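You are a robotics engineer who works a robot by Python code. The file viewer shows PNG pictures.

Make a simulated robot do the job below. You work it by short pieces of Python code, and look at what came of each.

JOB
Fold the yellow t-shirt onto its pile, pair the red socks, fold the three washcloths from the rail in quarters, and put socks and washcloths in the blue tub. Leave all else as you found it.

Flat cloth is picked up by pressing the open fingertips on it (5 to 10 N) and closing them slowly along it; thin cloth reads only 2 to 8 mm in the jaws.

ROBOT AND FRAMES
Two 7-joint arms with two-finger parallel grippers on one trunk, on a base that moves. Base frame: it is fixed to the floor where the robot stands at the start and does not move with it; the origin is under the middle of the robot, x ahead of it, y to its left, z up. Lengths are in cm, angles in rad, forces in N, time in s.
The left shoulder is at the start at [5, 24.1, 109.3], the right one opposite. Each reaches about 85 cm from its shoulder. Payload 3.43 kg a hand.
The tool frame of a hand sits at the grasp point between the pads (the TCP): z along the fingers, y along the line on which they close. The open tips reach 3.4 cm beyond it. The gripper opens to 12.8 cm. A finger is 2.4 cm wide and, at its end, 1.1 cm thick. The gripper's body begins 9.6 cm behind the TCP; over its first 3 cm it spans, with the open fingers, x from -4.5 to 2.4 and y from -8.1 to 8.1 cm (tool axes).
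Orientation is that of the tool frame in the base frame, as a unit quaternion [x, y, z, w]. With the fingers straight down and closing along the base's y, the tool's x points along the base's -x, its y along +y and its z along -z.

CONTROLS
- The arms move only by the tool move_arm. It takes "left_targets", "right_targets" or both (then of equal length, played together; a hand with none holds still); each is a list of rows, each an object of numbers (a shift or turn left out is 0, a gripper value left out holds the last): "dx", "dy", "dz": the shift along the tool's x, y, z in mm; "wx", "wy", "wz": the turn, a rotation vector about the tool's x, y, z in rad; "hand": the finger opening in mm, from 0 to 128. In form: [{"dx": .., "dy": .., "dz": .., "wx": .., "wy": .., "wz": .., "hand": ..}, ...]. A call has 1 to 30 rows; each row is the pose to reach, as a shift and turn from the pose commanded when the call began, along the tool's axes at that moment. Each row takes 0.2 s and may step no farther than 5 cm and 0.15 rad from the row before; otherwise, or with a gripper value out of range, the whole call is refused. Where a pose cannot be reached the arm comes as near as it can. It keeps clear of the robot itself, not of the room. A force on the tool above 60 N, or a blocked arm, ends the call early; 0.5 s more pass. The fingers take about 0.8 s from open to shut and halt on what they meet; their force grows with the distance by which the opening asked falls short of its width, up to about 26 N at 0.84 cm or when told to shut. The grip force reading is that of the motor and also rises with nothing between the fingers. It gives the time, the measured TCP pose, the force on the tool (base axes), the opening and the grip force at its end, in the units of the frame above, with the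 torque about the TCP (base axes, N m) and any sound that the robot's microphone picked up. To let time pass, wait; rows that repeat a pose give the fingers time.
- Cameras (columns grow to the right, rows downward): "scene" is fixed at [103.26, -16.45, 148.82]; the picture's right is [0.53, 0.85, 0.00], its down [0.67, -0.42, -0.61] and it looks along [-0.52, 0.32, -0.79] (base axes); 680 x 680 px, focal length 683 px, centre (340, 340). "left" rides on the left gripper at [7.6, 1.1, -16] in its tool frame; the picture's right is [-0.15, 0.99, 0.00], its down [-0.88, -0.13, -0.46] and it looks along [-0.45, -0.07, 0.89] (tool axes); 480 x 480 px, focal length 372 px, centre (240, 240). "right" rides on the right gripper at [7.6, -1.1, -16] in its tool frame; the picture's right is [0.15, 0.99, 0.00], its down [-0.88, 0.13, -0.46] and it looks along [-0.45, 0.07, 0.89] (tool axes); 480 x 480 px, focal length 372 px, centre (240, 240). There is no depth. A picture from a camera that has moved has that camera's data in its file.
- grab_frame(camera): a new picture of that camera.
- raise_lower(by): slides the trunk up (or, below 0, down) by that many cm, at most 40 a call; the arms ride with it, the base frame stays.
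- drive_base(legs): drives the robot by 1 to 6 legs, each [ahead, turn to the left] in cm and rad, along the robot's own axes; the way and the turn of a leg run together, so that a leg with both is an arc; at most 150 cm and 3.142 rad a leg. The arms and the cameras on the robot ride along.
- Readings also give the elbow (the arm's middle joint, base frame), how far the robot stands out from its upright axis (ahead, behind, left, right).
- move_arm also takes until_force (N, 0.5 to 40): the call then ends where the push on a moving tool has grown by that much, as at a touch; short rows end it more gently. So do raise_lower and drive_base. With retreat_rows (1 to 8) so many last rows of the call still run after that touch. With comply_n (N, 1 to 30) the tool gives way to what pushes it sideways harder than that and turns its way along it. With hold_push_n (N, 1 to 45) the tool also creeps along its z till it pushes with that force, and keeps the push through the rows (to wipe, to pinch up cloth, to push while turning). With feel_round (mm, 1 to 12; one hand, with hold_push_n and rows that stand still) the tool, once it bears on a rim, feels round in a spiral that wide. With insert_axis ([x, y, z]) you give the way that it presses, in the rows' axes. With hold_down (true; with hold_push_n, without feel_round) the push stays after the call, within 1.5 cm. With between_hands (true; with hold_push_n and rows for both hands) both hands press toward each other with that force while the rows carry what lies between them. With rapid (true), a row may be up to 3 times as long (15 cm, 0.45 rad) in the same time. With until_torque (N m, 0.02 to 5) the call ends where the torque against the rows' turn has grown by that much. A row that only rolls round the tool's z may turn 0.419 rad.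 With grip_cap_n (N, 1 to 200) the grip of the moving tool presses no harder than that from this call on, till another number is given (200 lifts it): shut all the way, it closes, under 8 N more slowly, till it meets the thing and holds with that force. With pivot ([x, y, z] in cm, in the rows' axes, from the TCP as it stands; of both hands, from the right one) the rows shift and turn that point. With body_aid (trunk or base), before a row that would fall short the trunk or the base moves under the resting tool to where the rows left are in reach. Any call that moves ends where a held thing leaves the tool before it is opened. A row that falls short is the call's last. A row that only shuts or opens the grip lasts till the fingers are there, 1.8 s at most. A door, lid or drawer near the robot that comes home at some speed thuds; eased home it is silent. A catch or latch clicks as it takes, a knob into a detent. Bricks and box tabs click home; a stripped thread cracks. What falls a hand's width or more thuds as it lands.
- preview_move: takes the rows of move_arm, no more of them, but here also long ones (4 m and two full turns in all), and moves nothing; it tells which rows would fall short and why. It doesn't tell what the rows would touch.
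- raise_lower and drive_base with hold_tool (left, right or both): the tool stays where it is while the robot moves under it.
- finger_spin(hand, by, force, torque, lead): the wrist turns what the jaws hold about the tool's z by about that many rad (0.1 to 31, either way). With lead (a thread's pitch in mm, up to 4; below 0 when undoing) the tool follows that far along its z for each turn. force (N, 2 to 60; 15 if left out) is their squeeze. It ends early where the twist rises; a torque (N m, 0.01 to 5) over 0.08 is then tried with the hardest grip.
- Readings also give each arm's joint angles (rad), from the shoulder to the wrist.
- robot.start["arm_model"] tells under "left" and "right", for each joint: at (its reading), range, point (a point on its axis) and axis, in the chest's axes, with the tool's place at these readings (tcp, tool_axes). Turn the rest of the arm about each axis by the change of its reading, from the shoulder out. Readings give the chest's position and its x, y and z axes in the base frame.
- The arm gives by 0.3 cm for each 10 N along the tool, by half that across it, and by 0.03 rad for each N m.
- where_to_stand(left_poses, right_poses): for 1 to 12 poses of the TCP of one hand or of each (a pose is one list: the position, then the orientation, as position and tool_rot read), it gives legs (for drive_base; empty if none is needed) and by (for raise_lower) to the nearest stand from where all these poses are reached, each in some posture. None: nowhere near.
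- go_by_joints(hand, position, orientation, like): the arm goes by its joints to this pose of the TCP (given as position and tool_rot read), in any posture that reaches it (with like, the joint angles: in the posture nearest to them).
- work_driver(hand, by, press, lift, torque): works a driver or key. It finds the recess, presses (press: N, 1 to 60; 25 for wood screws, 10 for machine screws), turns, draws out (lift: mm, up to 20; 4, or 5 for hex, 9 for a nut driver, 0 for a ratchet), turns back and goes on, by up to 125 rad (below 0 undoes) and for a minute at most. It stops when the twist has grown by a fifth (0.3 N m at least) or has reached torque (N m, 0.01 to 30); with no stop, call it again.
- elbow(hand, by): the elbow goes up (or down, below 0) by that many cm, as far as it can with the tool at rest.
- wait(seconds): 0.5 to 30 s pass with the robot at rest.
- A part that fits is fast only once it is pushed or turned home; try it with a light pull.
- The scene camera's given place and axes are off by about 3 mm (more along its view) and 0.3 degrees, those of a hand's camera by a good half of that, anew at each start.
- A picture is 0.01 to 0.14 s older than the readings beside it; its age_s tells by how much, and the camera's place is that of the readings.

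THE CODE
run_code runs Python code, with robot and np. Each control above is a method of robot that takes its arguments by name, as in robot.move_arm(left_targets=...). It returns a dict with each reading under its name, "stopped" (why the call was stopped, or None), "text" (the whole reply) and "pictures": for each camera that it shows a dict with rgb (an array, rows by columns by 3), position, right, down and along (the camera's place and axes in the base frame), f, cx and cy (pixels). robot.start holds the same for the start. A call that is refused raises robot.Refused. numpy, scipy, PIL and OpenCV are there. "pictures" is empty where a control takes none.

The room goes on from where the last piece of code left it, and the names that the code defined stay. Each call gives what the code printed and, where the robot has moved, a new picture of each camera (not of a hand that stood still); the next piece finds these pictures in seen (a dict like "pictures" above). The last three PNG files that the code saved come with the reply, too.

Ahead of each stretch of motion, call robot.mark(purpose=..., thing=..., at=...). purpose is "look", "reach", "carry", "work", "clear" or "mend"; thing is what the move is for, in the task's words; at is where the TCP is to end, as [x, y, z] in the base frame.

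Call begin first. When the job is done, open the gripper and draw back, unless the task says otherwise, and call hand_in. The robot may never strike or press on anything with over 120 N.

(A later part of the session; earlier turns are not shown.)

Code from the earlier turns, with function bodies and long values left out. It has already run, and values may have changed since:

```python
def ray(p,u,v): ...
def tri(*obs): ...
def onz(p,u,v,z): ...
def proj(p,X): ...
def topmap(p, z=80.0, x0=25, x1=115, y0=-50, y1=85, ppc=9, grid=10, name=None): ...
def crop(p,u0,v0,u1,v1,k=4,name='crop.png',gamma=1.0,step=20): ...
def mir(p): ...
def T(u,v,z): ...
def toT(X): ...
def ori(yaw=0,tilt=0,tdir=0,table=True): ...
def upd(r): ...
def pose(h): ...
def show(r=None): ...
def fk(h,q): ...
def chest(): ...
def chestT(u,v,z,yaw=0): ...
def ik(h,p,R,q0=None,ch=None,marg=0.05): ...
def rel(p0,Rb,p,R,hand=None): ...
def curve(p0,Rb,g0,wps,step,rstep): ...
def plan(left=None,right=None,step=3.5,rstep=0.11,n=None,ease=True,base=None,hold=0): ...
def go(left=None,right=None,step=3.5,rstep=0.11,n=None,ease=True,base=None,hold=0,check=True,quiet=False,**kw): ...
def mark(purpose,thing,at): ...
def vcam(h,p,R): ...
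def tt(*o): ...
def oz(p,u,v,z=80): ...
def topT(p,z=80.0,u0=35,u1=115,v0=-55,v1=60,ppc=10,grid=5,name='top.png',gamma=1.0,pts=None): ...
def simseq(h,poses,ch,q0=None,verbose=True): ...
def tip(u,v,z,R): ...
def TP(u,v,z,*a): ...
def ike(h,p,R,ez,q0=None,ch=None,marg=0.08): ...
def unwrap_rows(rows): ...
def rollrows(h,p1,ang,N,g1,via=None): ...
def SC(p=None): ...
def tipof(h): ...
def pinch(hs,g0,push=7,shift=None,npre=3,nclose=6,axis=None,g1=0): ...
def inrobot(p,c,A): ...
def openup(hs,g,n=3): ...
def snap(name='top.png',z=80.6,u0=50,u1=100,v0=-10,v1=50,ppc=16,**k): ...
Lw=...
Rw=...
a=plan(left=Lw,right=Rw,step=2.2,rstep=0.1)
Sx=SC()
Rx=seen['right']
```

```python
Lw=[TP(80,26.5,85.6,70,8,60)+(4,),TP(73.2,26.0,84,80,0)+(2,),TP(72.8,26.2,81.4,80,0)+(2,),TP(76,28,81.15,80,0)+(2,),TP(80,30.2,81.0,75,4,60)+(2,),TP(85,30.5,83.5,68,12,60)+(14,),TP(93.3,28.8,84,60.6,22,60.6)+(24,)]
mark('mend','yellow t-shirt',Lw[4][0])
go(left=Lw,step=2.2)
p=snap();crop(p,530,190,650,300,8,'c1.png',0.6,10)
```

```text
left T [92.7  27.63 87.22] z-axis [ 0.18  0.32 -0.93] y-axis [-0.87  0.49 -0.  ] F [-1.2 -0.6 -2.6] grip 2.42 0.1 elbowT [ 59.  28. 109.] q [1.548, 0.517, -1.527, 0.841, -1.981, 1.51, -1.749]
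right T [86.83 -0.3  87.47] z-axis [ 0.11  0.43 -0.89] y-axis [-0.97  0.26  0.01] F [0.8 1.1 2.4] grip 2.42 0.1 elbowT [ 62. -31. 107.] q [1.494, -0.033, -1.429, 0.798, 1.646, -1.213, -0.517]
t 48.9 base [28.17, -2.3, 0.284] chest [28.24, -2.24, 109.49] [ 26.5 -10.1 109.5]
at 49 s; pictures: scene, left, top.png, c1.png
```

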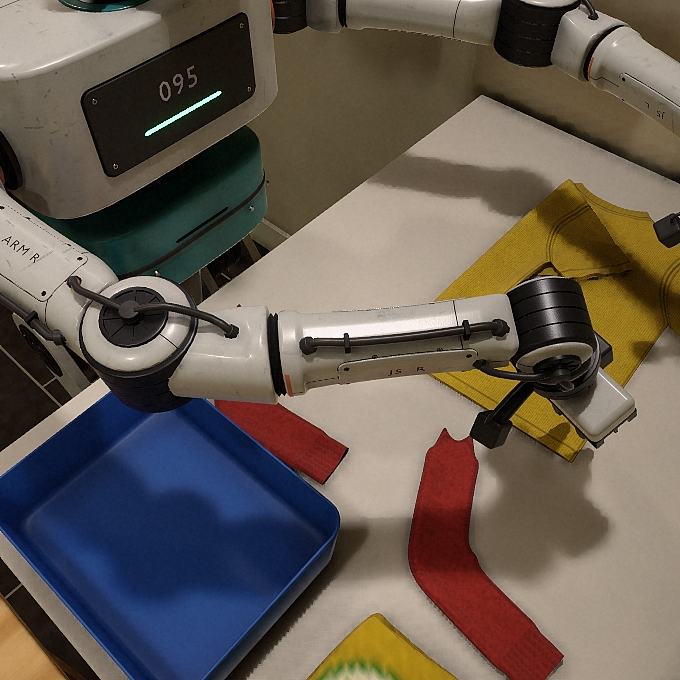

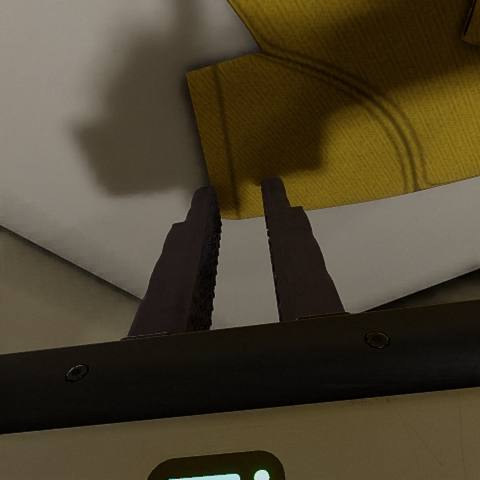

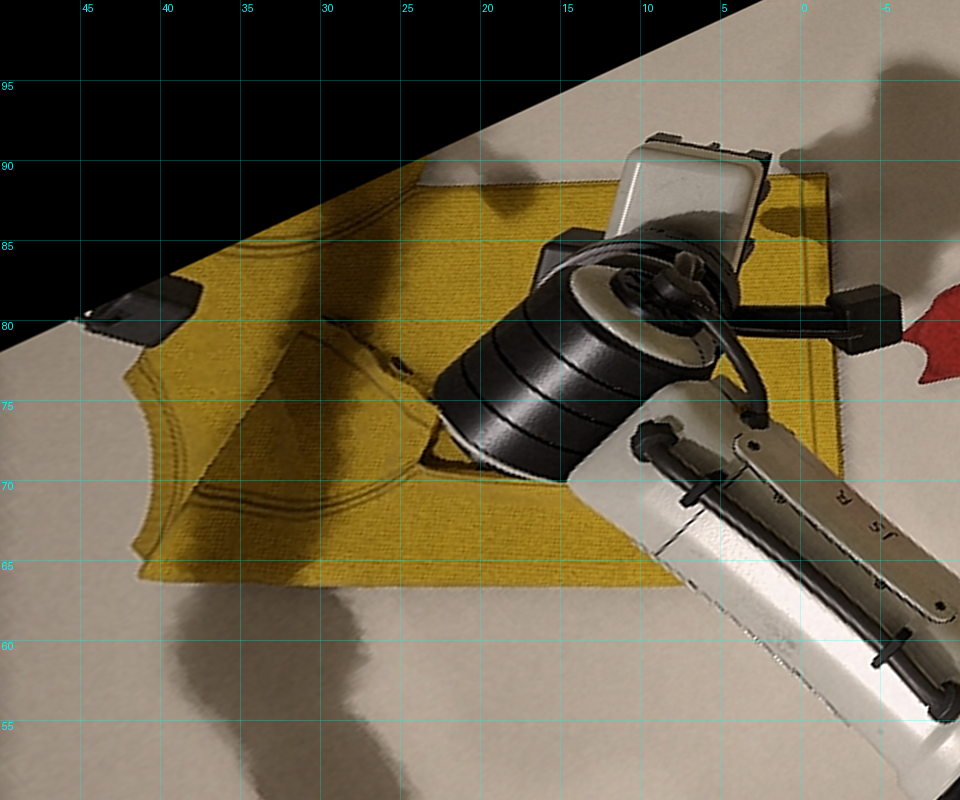

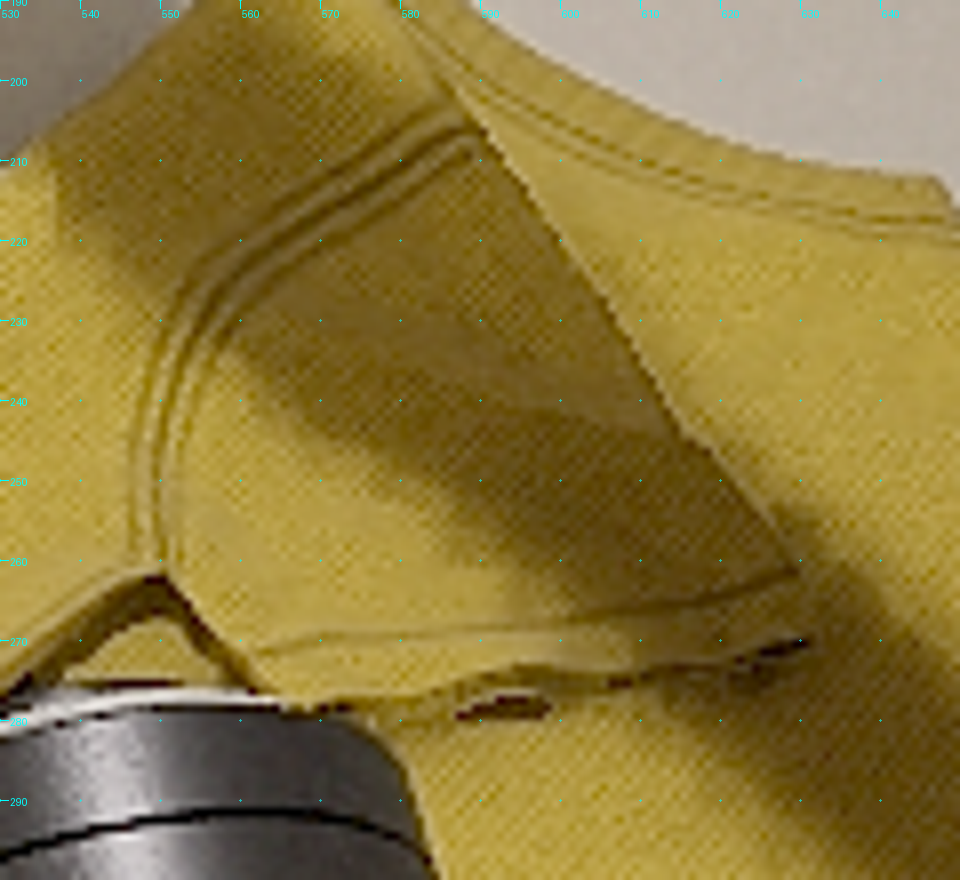

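```python
def pinch(hs,g0,push=7,shift=None,npre=3,nclose=4,axis=None):
    a={}
    for h in hs:
        p,R=pose(h);sh=T(*(shift or {}).get(h,(0,0,0)));g=g0[h] if isinstance(g0,dict) else g0
        rows=[rel(p,R,p,R,g) for _ in range(npre)]
        for i in range(1,nclose+1): rows.append(rel(p,R,p+sh*i/nclose,R,g*(1-i/nclose)))
        rows.append(dict(rows[-1]))
        a[h+'_targets']=rows
    kw={} if axis is None else dict(insert_axis=[float(x) for x in axis])
    r=upd(robot.move_arm(**a,hold_push_n=push,**kw));show(r)
    print({h:tipof(h).round(2) for h in hs});return r
pL,RL=TP(93.45,29.3,81.15,60.6,22,60.6);pR,RR=TP(87.55,1.1,81.25,75,27,75)
mark('reach','yellow t-shirt',pL)
go(left=[(pL,RL,24)],right=[(pR,RR,24)],n=3,quiet=True)
r=pinch(['left','right'],24,shift={'right':(-0.97,0.26,0),'left':(-0.87,0.5,0)})
```

```text
left T [92.34 28.92 83.81] z-axis [ 0.2   0.33 -0.92] y-axis [-0.87  0.49 -0.01] F [ 0.9 -2.   6.6] grip 0.56 3.4 elbowT [ 59.  29. 107.] q [1.489, 0.555, -1.541, 0.871, -2.0, 1.435, -1.735]
right T [86.35  0.23 83.71] z-axis [ 0.12  0.44 -0.89] y-axis [-0.97  0.26 -0.  ] F [1.4 0.  6.6] grip 0.0 20.5 elbowT [ 62. -31. 105.] q [1.421, -0.031, -1.442, 0.82, 1.593, -1.141, -0.515]
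t 51.9 base [28.17, -2.3, 0.284] chest [28.17, -2.33, 109.49] [ 26.4 -10.2 109.5]
{'left': array([93.01, 30.03, 80.67]), 'right': array([86.76,  1.73, 80.69])}
at 52 s; pictures: scene, right, left
```

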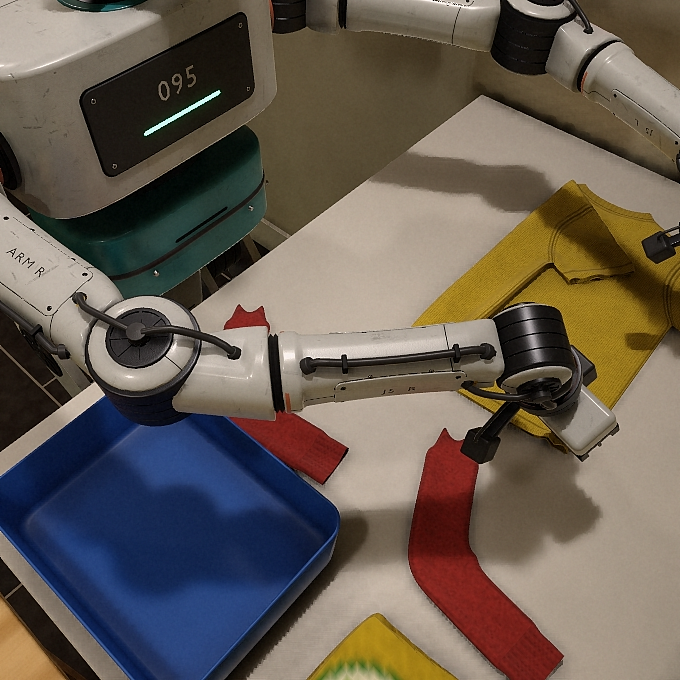

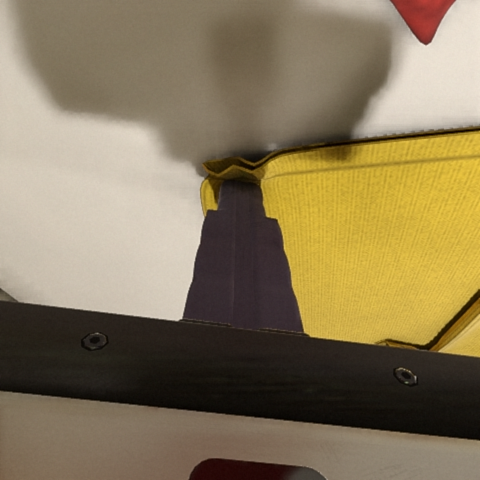

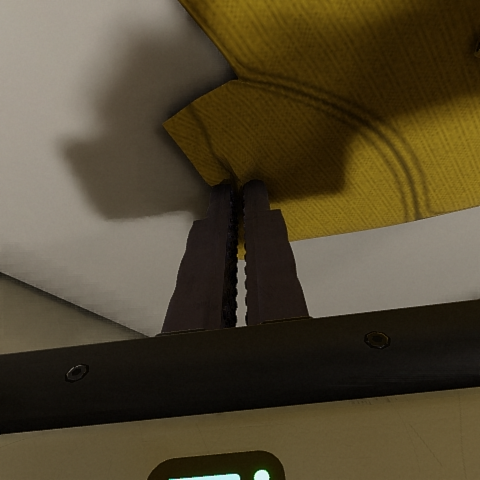

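```python
crop(seen['right'],170,120,320,250,7,'c1.png',0.6)
crop(seen['left'],150,100,320,280,6,'c2.png',0.45)
crop(seen['scene'],500,380,640,490,7,'c3.png',0.6)
print(r['text'])
```

```text
time: 51.9
left_position: [80.38, 53.88, 83.81]
left_tool_rot: [-0.61, 0.768, 0.117, 0.155]
left_force: [1.4, -1.7, 6.6]
left_moment: [0.48, -0.29, -0.06]
left_grip_width: 0.56
left_gripper_force: 3.4
left_joint angles: [1.489, 0.555, -1.541, 0.871, -2.0, 1.435, -1.735]
left_elbow: [48.2, 44.1, 107.3]
right_position: [82.75, 24.66, 83.71]
right_tool_rot: [0.696, -0.679, -0.167, -0.166]
right_force: [1.3, 0.4, 6.6]
right_moment: [-0.07, 0.05, -0.21]
right_grip_width: 0.0
right_gripper_force: 20.5
right_joint angles: [1.421, -0.031, -1.442, 0.82, 1.593, -1.141, -0.515]
right_elbow: [68.4, -12.4, 105.1]
left joints allow a turn about the tool's z of: [1.222, -4.887]
right joints allow a turn about the tool's z of: [3.491, -2.443]
trunk travel left (down, up): [-26.5, 13.6]
robot x, y, heading: [28.17, -2.3, 0.284]
stands out: [71.0, 28.0, 44.0, 29.0]
chest position: [28.17, -2.33, 109.49]
chest axes: [[0.9586, 0.2846, 0.0011], [-0.2846, 0.9586, 0.0008], [-0.0009, -0.0011, 1.0]]
at 52 s; pictures: c1.png, c2.png, c3.png
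```

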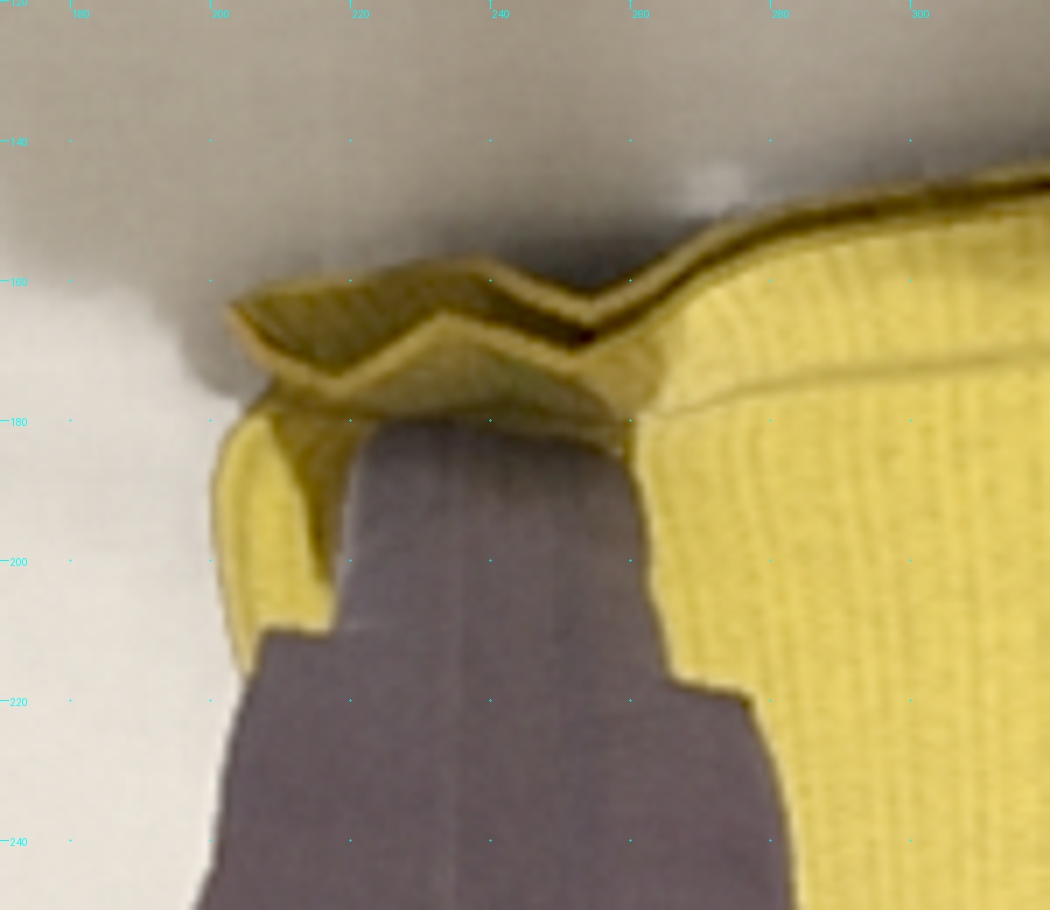

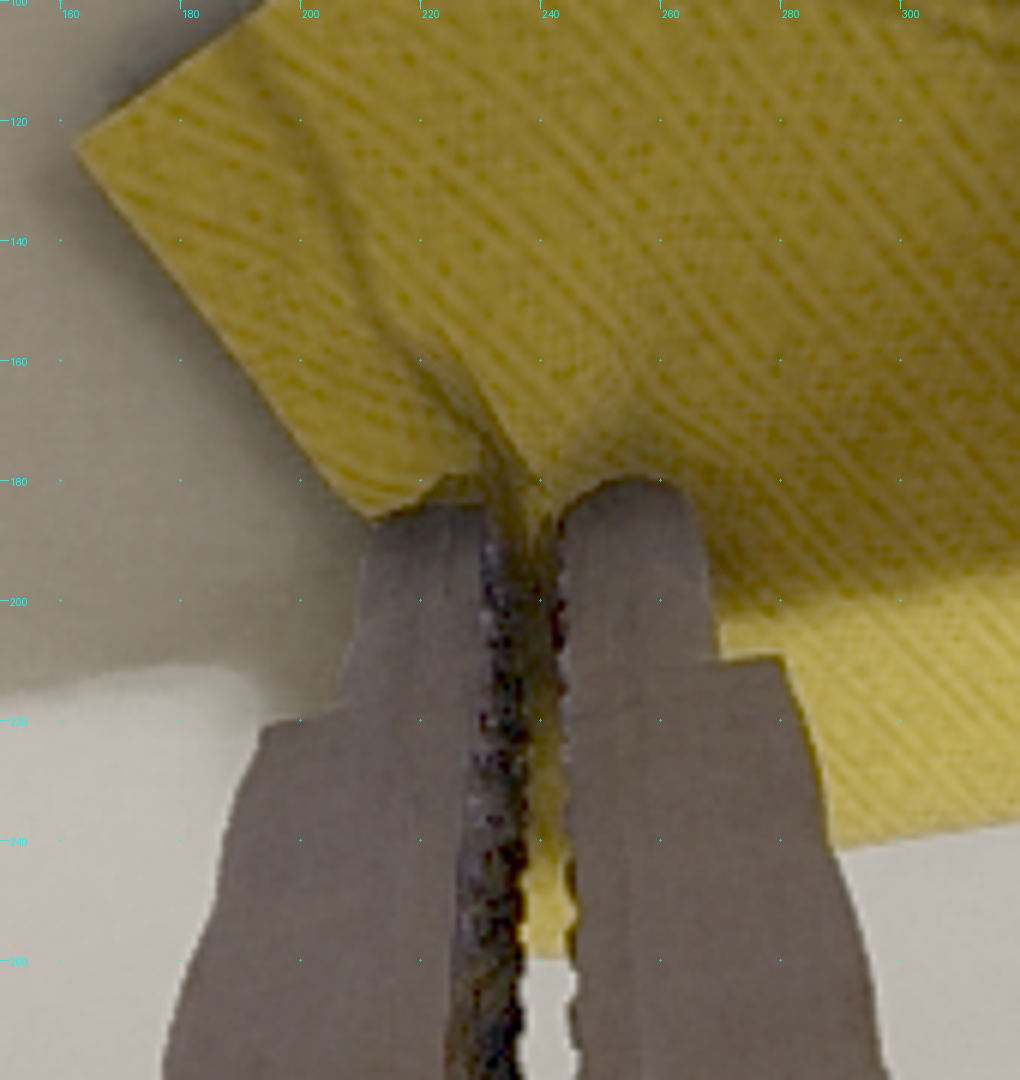

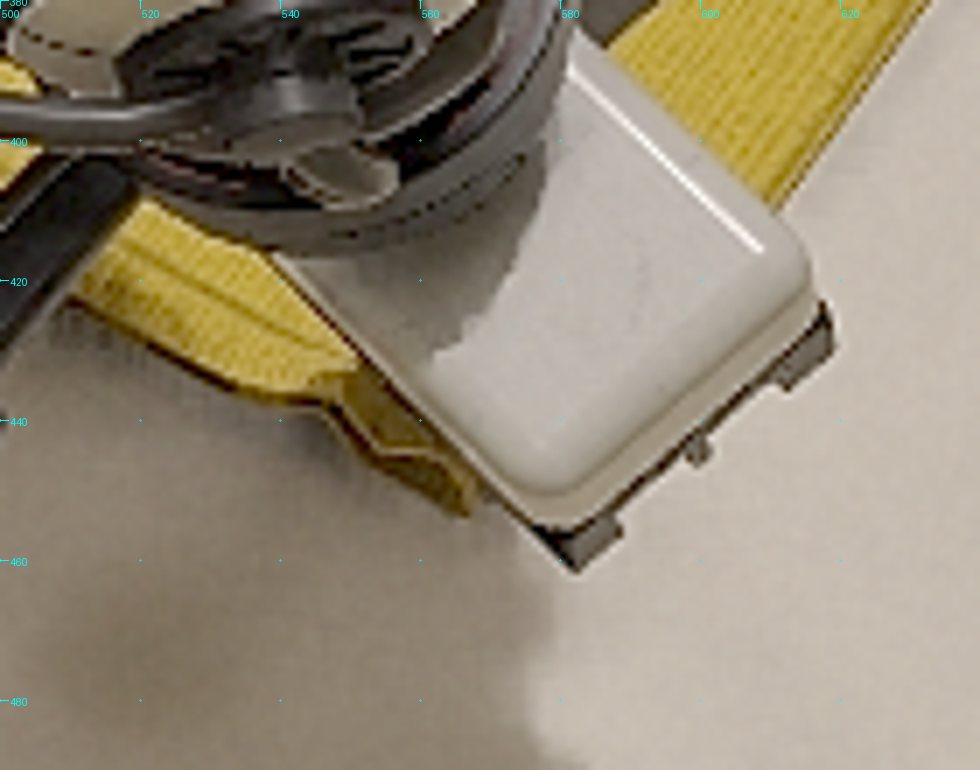

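```python
mark('mend','yellow t-shirt',TP(86.9,1.3,82,72,22,72)[0])
pl_,Rl_=pose('left')
go(left=[(pl_,Rl_,0),(pl_,Rl_,0)],right=[TP(86.8,1.6,81.6,74,25,74)+(12,),TP(86.9,1.3,82.2,72,22,72)+(35,)],n=4)
topT(robot.grab_frame(camera='right')['pictures']['right'],z=80.3,u0=76,u1=96,v0=-8,v1=14,ppc=36,grid=2,name='c2.png')
```

```text
left T [92.41 28.99 83.85] z-axis [ 0.2   0.33 -0.92] y-axis [-0.87  0.49 -0.01] F [-1.5 -1.2  0.1] grip 0.35 22.0 elbowT [ 59.  29. 107.] q [1.491, 0.555, -1.541, 0.871, -2.0, 1.435, -1.735]
right T [86.52  0.27 85.05] z-axis [ 0.11  0.35 -0.93] y-axis [-0.95  0.31  0.  ] F [ 0.6 -0.3  0.5] grip 3.46 0.0 elbowT [ 62. -29. 107.] q [1.48, -0.117, -1.457, 0.705, 1.588, -1.241, -0.468]
t 54.0 base [28.17, -2.3, 0.284] chest [28.2, -2.23, 109.49] [ 26.4 -10.1 109.5]
at 54 s; pictures: scene, right, c2.png
```

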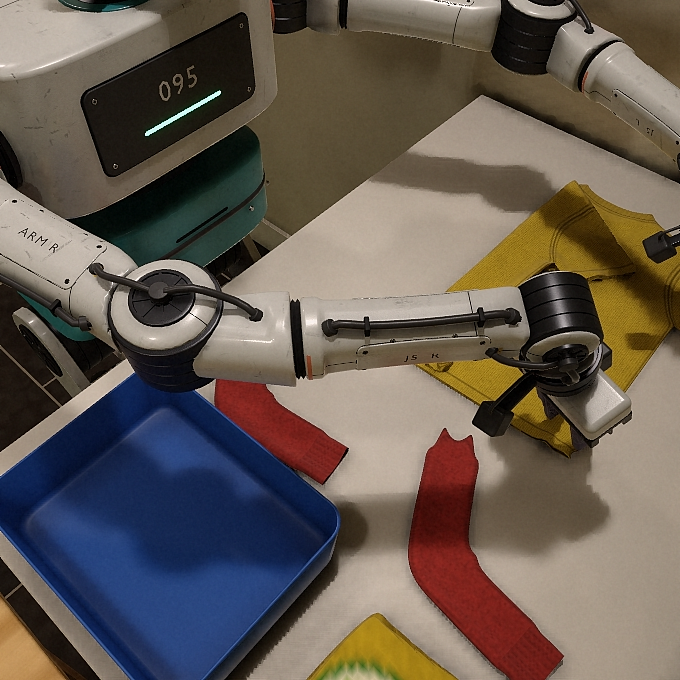

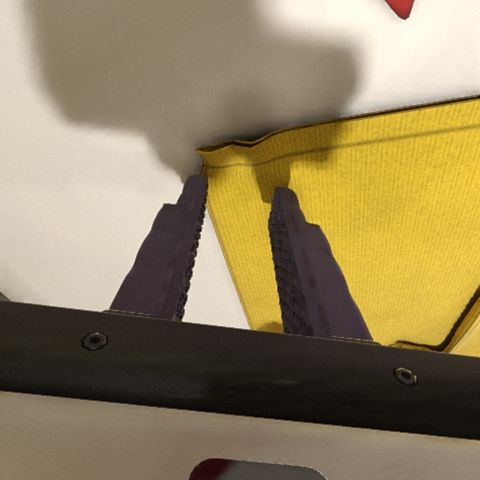

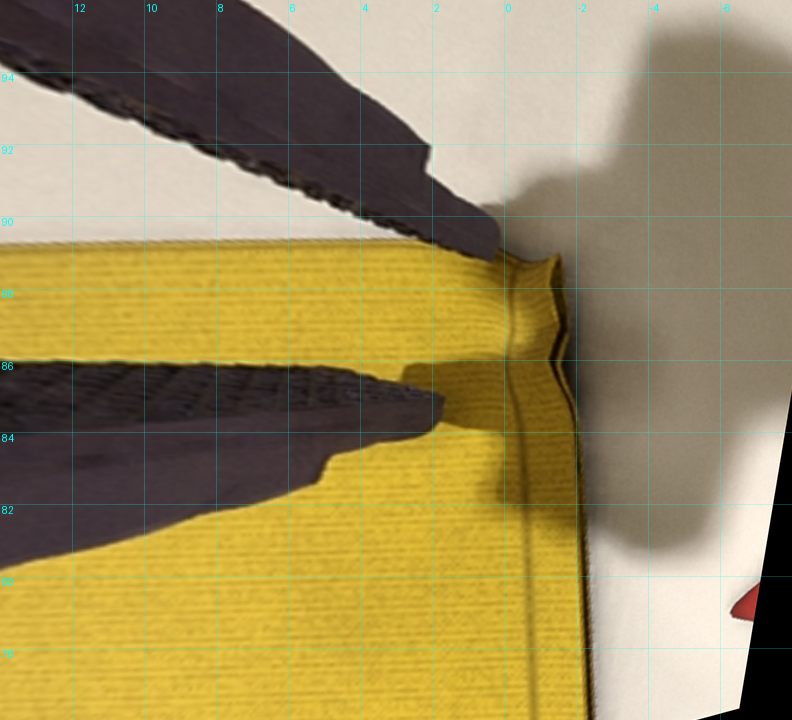

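```python
pR,RR=TP(86.8,1.8,81.1,72,21,72)
mark('reach','yellow t-shirt',pR)
go(right=[(pR,RR)],n=2,quiet=True)
r=pinch(['right'],35,push=8,shift={'right':(-1.1,0.35,0)},nclose=6)
```

```text
left T [92.4  28.97 83.87] z-axis [ 0.2   0.33 -0.92] y-axis [-0.87  0.49 -0.01] F [-0.9 -1.1 -0.6] grip 0.35 23.0 elbowT [ 59.  29. 107.] q [1.491, 0.555, -1.543, 0.871, -2.0, 1.435, -1.735]
right T [85.48  1.24 83.74] z-axis [ 0.12  0.35 -0.93] y-axis [-0.95  0.31 -0.01] F [ 1.4 -1.7  9.4] grip 0.38 25.9 elbowT [ 62. -29. 106.] q [1.456, -0.117, -1.473, 0.757, 1.553, -1.213, -0.414]
t 57.0 base [28.17, -2.3, 0.284] chest [28.18, -2.28, 109.49] [ 26.4 -10.2 109.5]
{'right': array([85.89,  2.43, 80.58])}
at 57 s; pictures: scene, right
```

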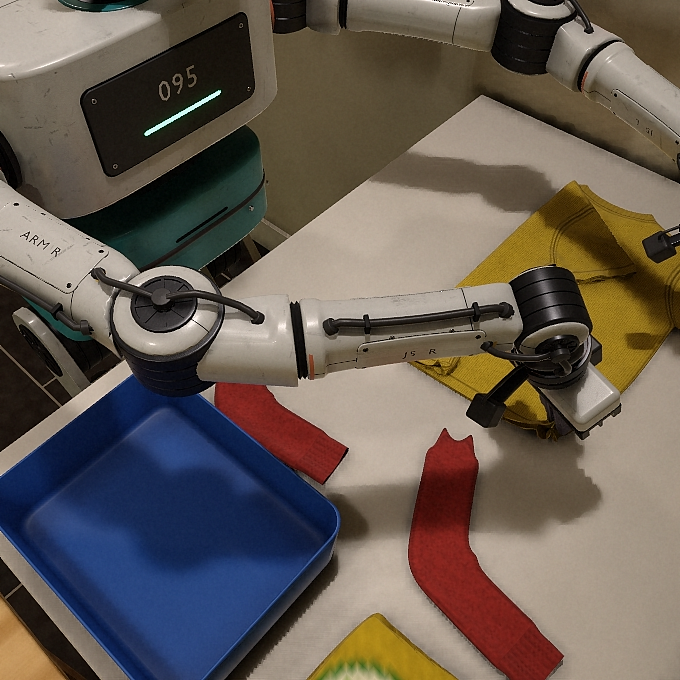

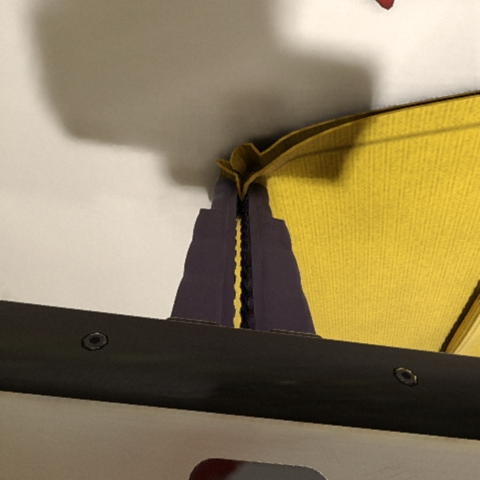

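```python
Lw=[TP(91.6,30,85.8,66,22,55),TP(86.5,30,90.3,78,20,45),TP(80,29.8,91.3,92,18,30),TP(73.5,29.6,88.5,106,18,25),TP(69.4,29.4,83.7,118,20,28)]
Rw=[TP(85.2,2.4,83,76,20,65),TP(83.4,2.4,84.5,82,19,55),TP(81,2.3,84.8,90,18,40),TP(78.8,2.2,84.1,97,18,25),TP(77.4,2.1,82.7,104,20,14)]
mark('work','yellow t-shirt',Lw[-1][0])
go(left=Lw,right=Rw,step=2.6)
p=snap()
topT(robot.grab_frame(camera='left')['pictures']['left'],z=80.8,u0=56,u1=88,v0=10,v1=46,ppc=24,grid=2,name='c1.png',gamma=0.7)
topT(robot.grab_frame(camera='right')['pictures']['right'],z=80.8,u0=60,u1=88,v0=-8,v1=20,ppc=28,grid=2,name='c2.png')
```

```text
left T [68.19 28.91 86.53] z-axis [ 0.29  0.16 -0.94] y-axis [-0.83 -0.44 -0.33] F [-0.5 -1.  -0.9] grip 0.32 22.1 elbowT [ 38.  44. 109.] q [1.368, 1.407, -1.381, 2.173, -1.929, 1.485, -0.305]
right T [76.26  1.82 85.53] z-axis [ 0.32  0.07 -0.94] y-axis [-0.92 -0.23 -0.33] F [0.1 0.4 1.1] grip 0.38 25.7 elbowT [ 62. -29. 111.] q [1.609, -0.101, -1.676, 1.318, 1.318, -1.358, -0.353]
t 60.4 base [28.17, -2.3, 0.284] chest [28.24, -2.24, 109.6] [ 26.5 -10.1 109.6]
at 61 s; pictures: scene, right, left, top.png, c1.png, c2.png
```

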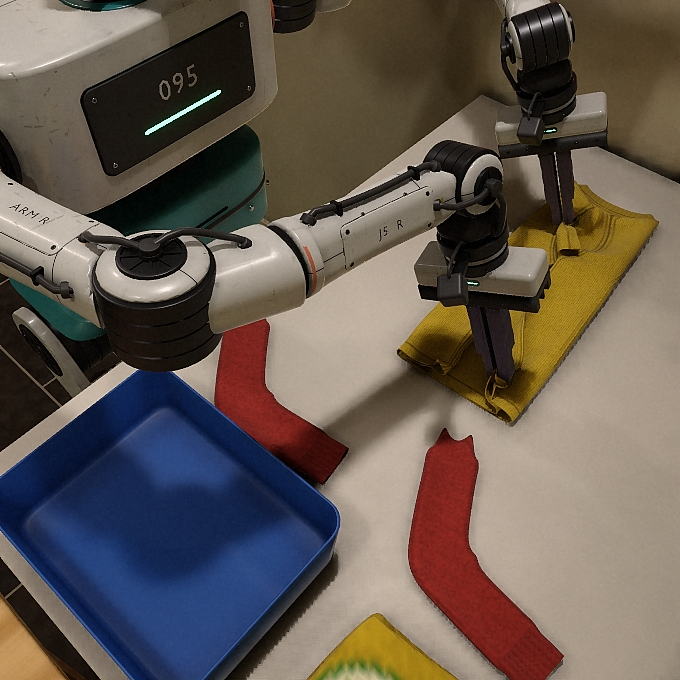

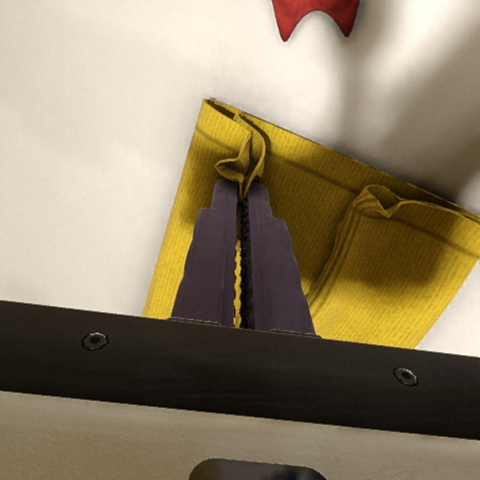

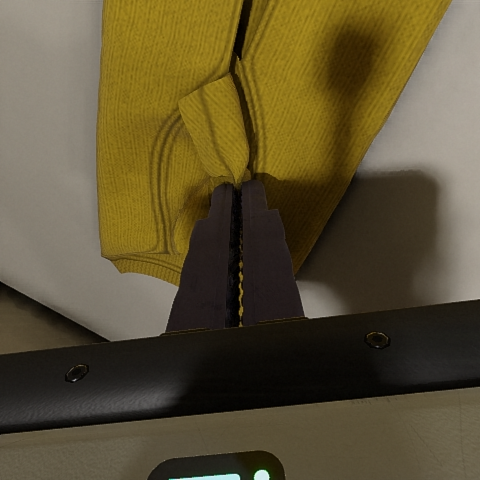

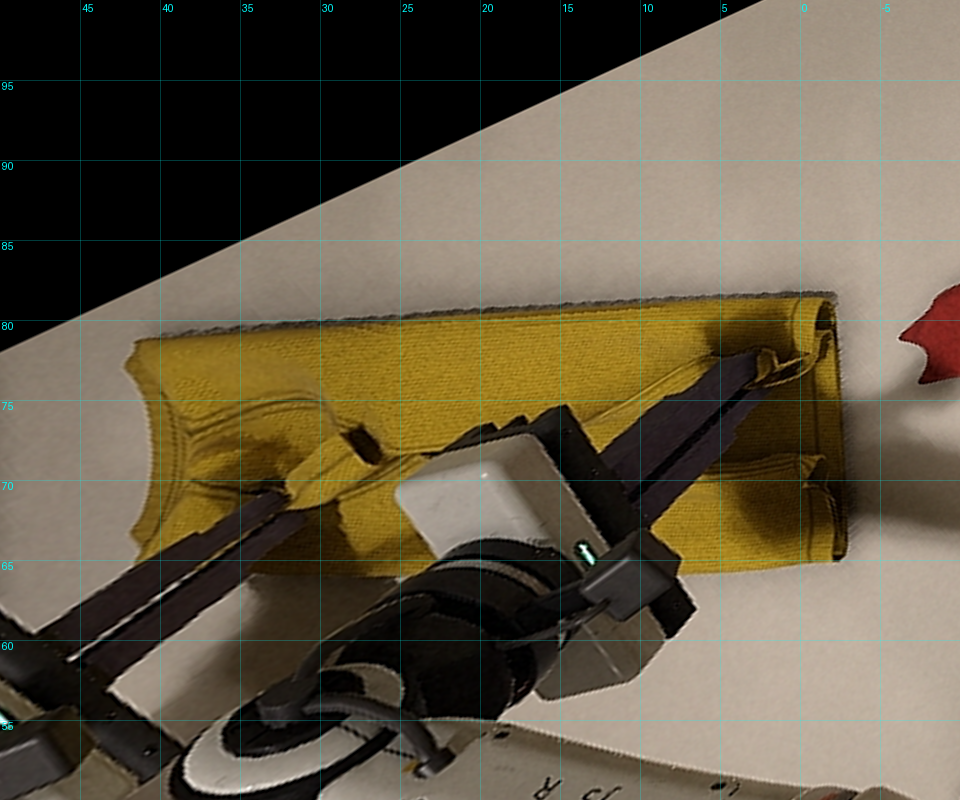

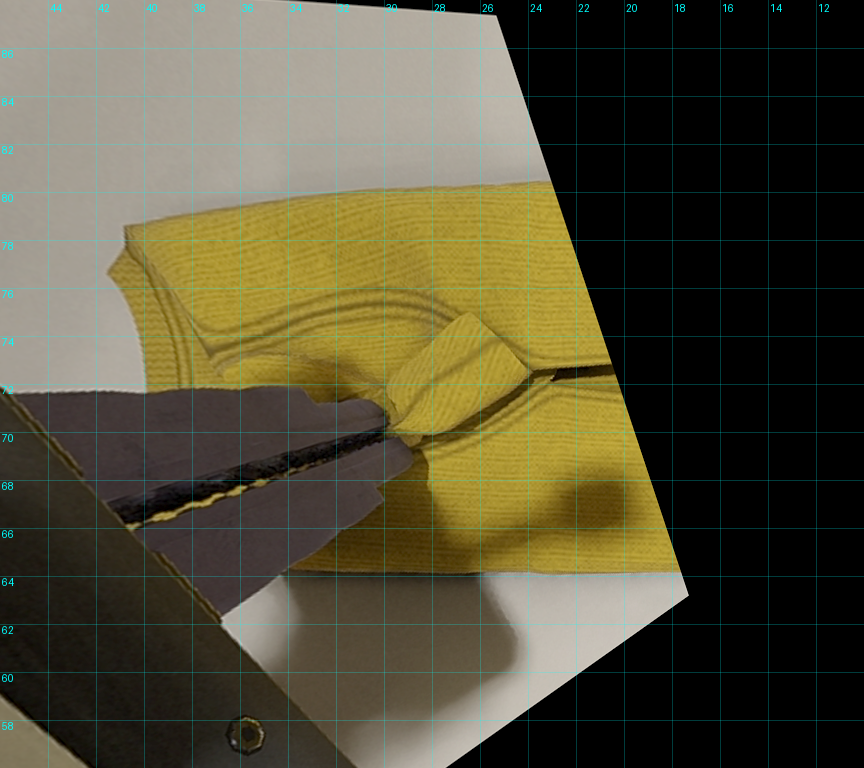

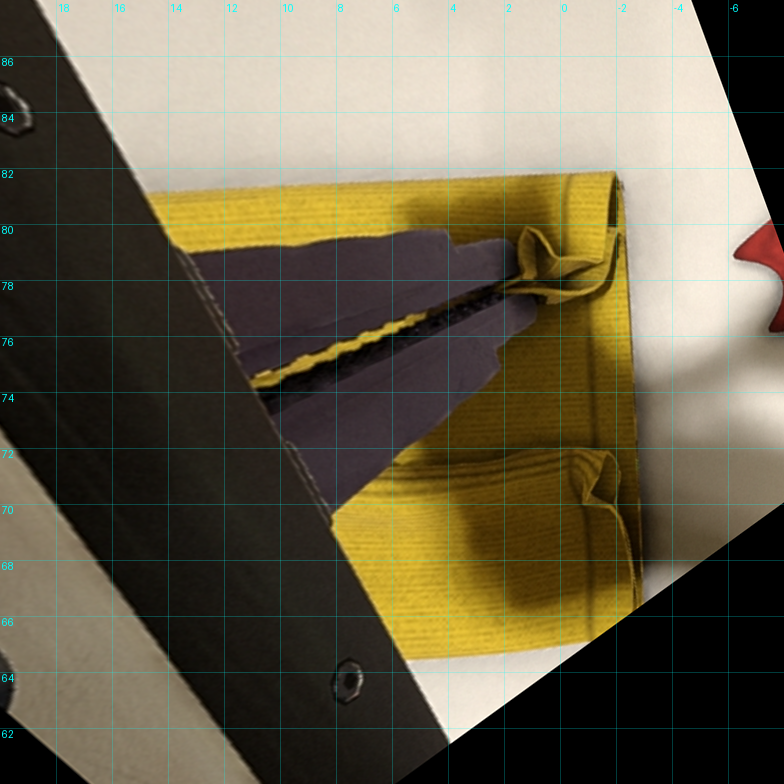

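```python
mark('work','yellow t-shirt',TP(70.8,29.9,83.2,118,18,28)[0])
go(left=[TP(70.8,29.9,83.3,118,16,28)],right=[TP(77.2,2.0,82.3,102,14,12)],n=3,quiet=True)
Lw=[TP(70.6,29.6,83.0,118,12,28)+(24,),TP(69,28.3,82.4,118,3,28)+(30,),TP(64.5,26.5,82.3,122,0)+(30,),TP(65,22,87,135,0)+(34,),TP(73,10,89,160,0)+(40,),TP(78.5,2,86.5,182,0)+(40,)]
Rw=[TP(77,1.9,82.2,100,10,12)+(24,),TP(75.5,1.2,81.8,98,2,10)+(32,),TP(71.5,0.6,81.8,92,0)+(32,),TP(68.5,0.5,85.5,70,5,0)+(34,),TP(67.5,0.8,87,30,12,0)+(40,),TP(67.8,1.3,86,2,16,2)+(40,)]
mark('reach','yellow t-shirt',Lw[-1][0])
go(left=Lw,right=Rw,step=2.8,rstep=0.12)
p=snap()
```

```text
left T [78.48  1.97 89.8 ] z-axis [-0.    0.01 -1.  ] y-axis [ 0.04 -1.   -0.01] F [ 0.3  1.3 -0.7] grip 4.03 0.1 elbowT [ 60.  25. 109.] q [1.552, 0.436, -1.415, 1.421, -1.613, 1.719, 1.016]
right T [66.85  1.31 89.27] z-axis [ 0.28  0.01 -0.96] y-axis [-0.03  1.    0.01] F [ 0.5 -1.2  2. ] grip 3.88 0.0 elbowT [ 62. -29. 113.] q [1.679, -0.101, -1.592, 1.588, 1.4, -1.557, 1.663]
t 66.7 base [28.17, -2.3, 0.284] chest [28.23, -2.24, 109.49] [ 26.4 -10.1 109.5]
at 67 s; pictures: scene, right, left, top.png
```

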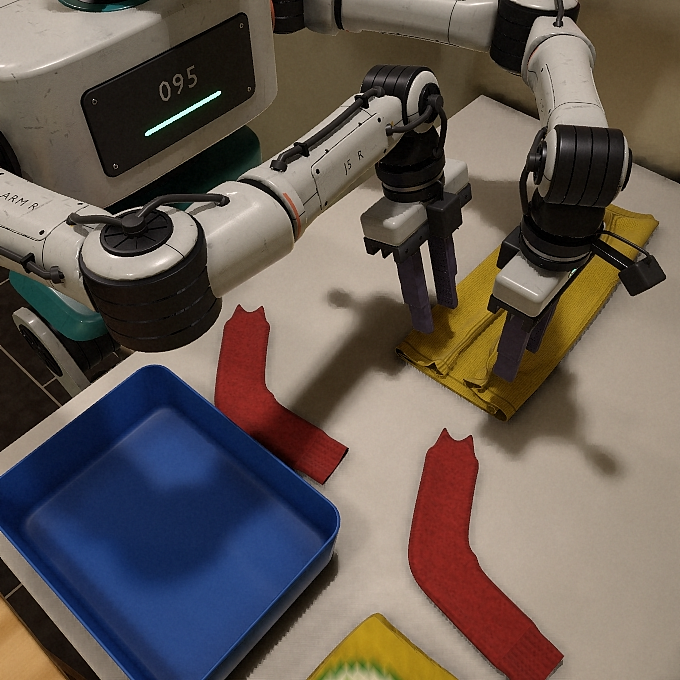

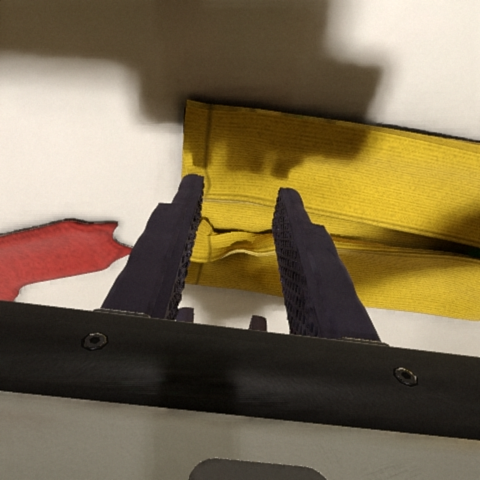

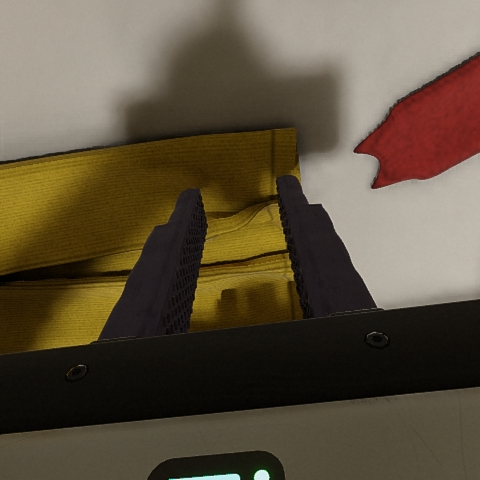

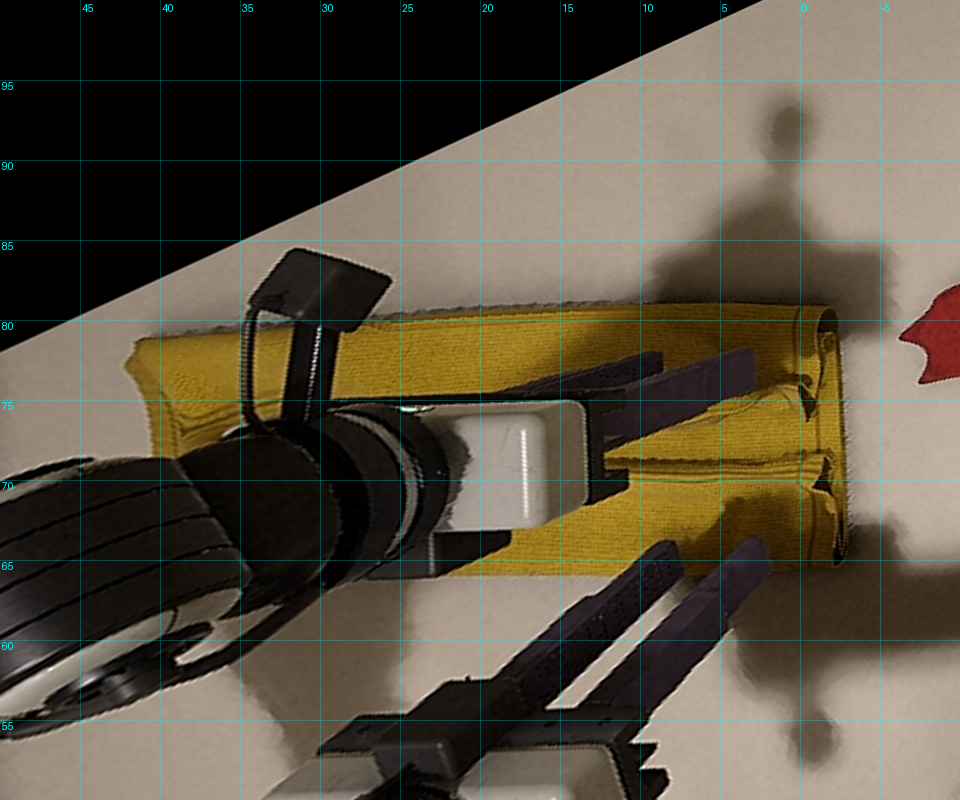

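```python
topT(seen['left'],z=81,u0=60,u1=86,v0=-10,v1=20,ppc=30,grid=2,name='c1.png',gamma=0.6)
topT(seen['right'],z=81,u0=60,u1=86,v0=-10,v1=20,ppc=30,grid=2,name='c2.png')
crop(seen['scene'],385,300,565,430,6,'c3.png',0.6,20)
```

```text
at 67 s; pictures: c1.png, c2.png, c3.png
```

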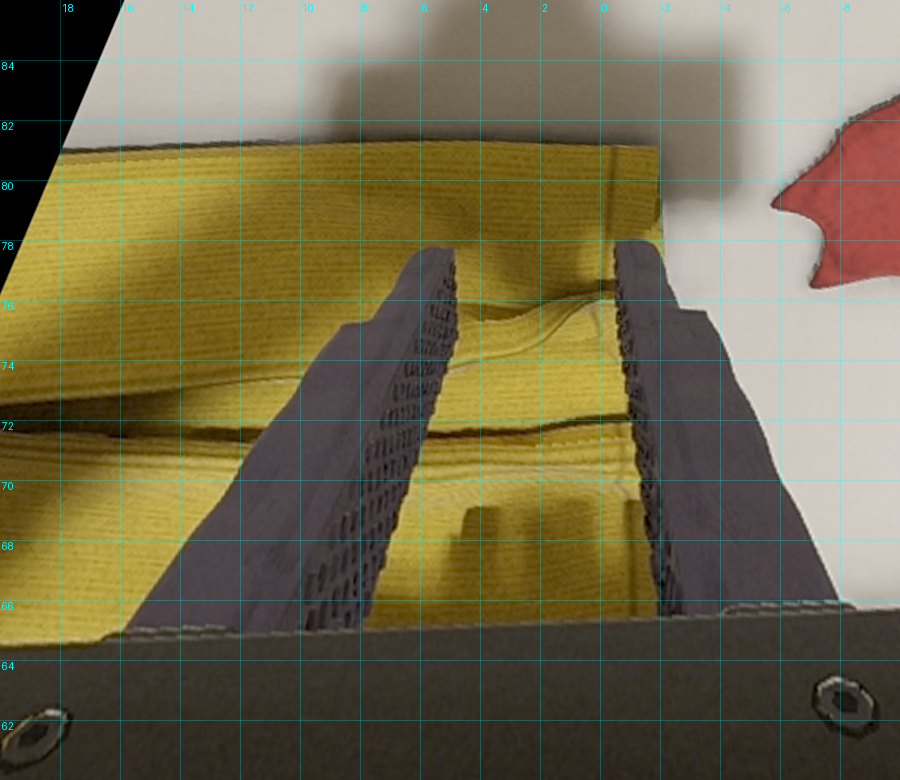

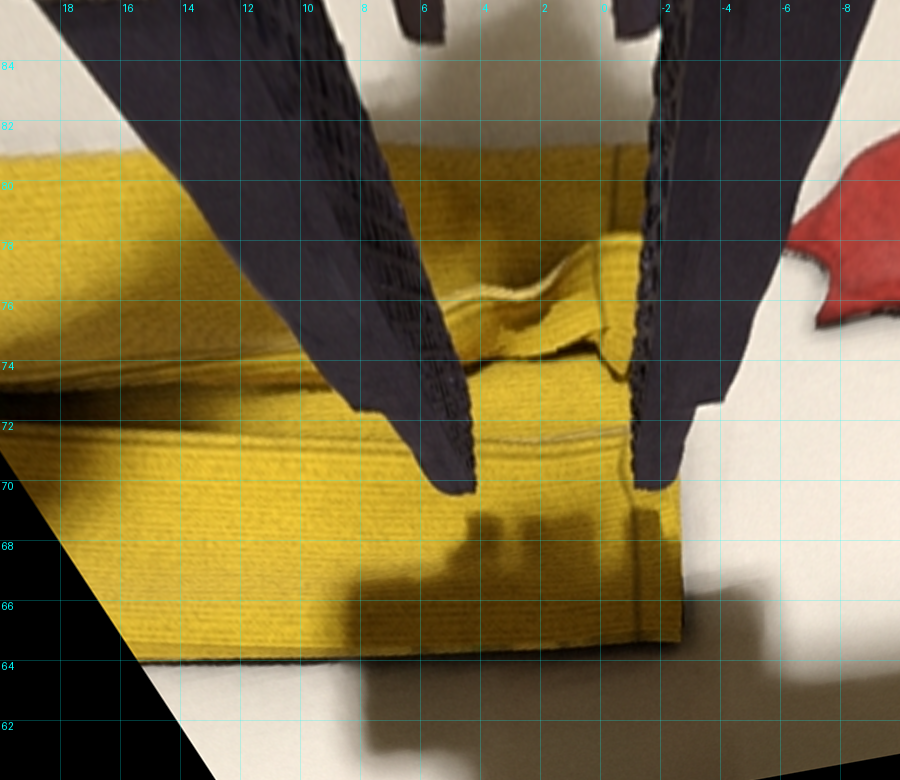

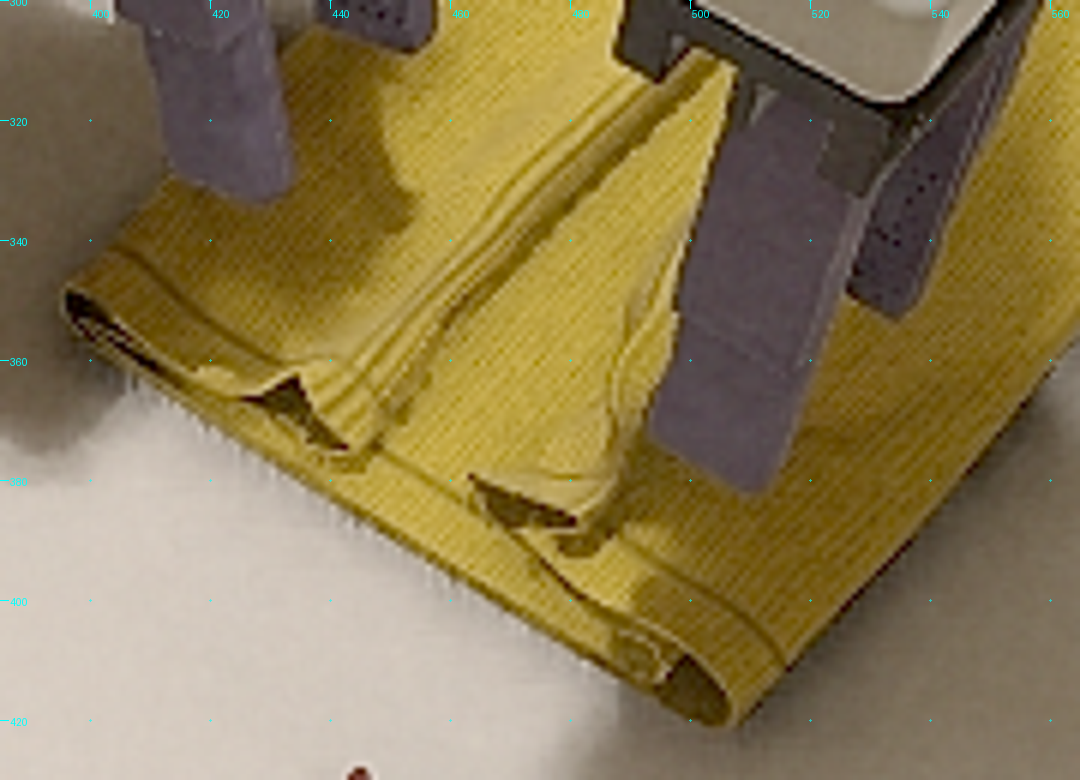

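```python
pL,RL=TP(77.5,1.3,81.1,182,0);pR,RR=TP(68.5,0.5,81.3,2,15,2)
mark('reach','yellow t-shirt',pL)
go(left=[TP(79,1.5,82.6,182,0),(pL,RL)],right=[TP(68.2,0.7,82.8,2,15,2),(pR,RR)],n=5,quiet=True)
r=pinch(['left','right'],40,push=8,nclose=6)
```

```text
left T [77.47  1.28 83.85] z-axis [ 0.01 -0.01 -1.  ] y-axis [ 0.03 -1.    0.01] F [-0.4  0.2  8.7] grip 0.88 7.2 elbowT [ 60.  26. 106.] q [1.447, 0.456, -1.459, 1.482, -1.689, 1.609, 1.044]
right T [67.86  0.43 83.96] z-axis [ 0.26  0.01 -0.97] y-axis [-0.03  1.    0.  ] F [-0.9 -0.2  7.6] grip 0.8 3.5 elbowT [ 62. -30. 110.] q [1.593, -0.082, -1.682, 1.569, 1.332, -1.471, 1.646]
t 76.2 base [28.17, -2.3, 0.284] chest [28.13, -2.29, 109.56] [ 26.3 -10.2 109.6]
{'left': array([77.5 ,  1.27, 80.45]), 'right': array([68.74,  0.46, 80.68])}
at 76 s; pictures: scene, right, left
```

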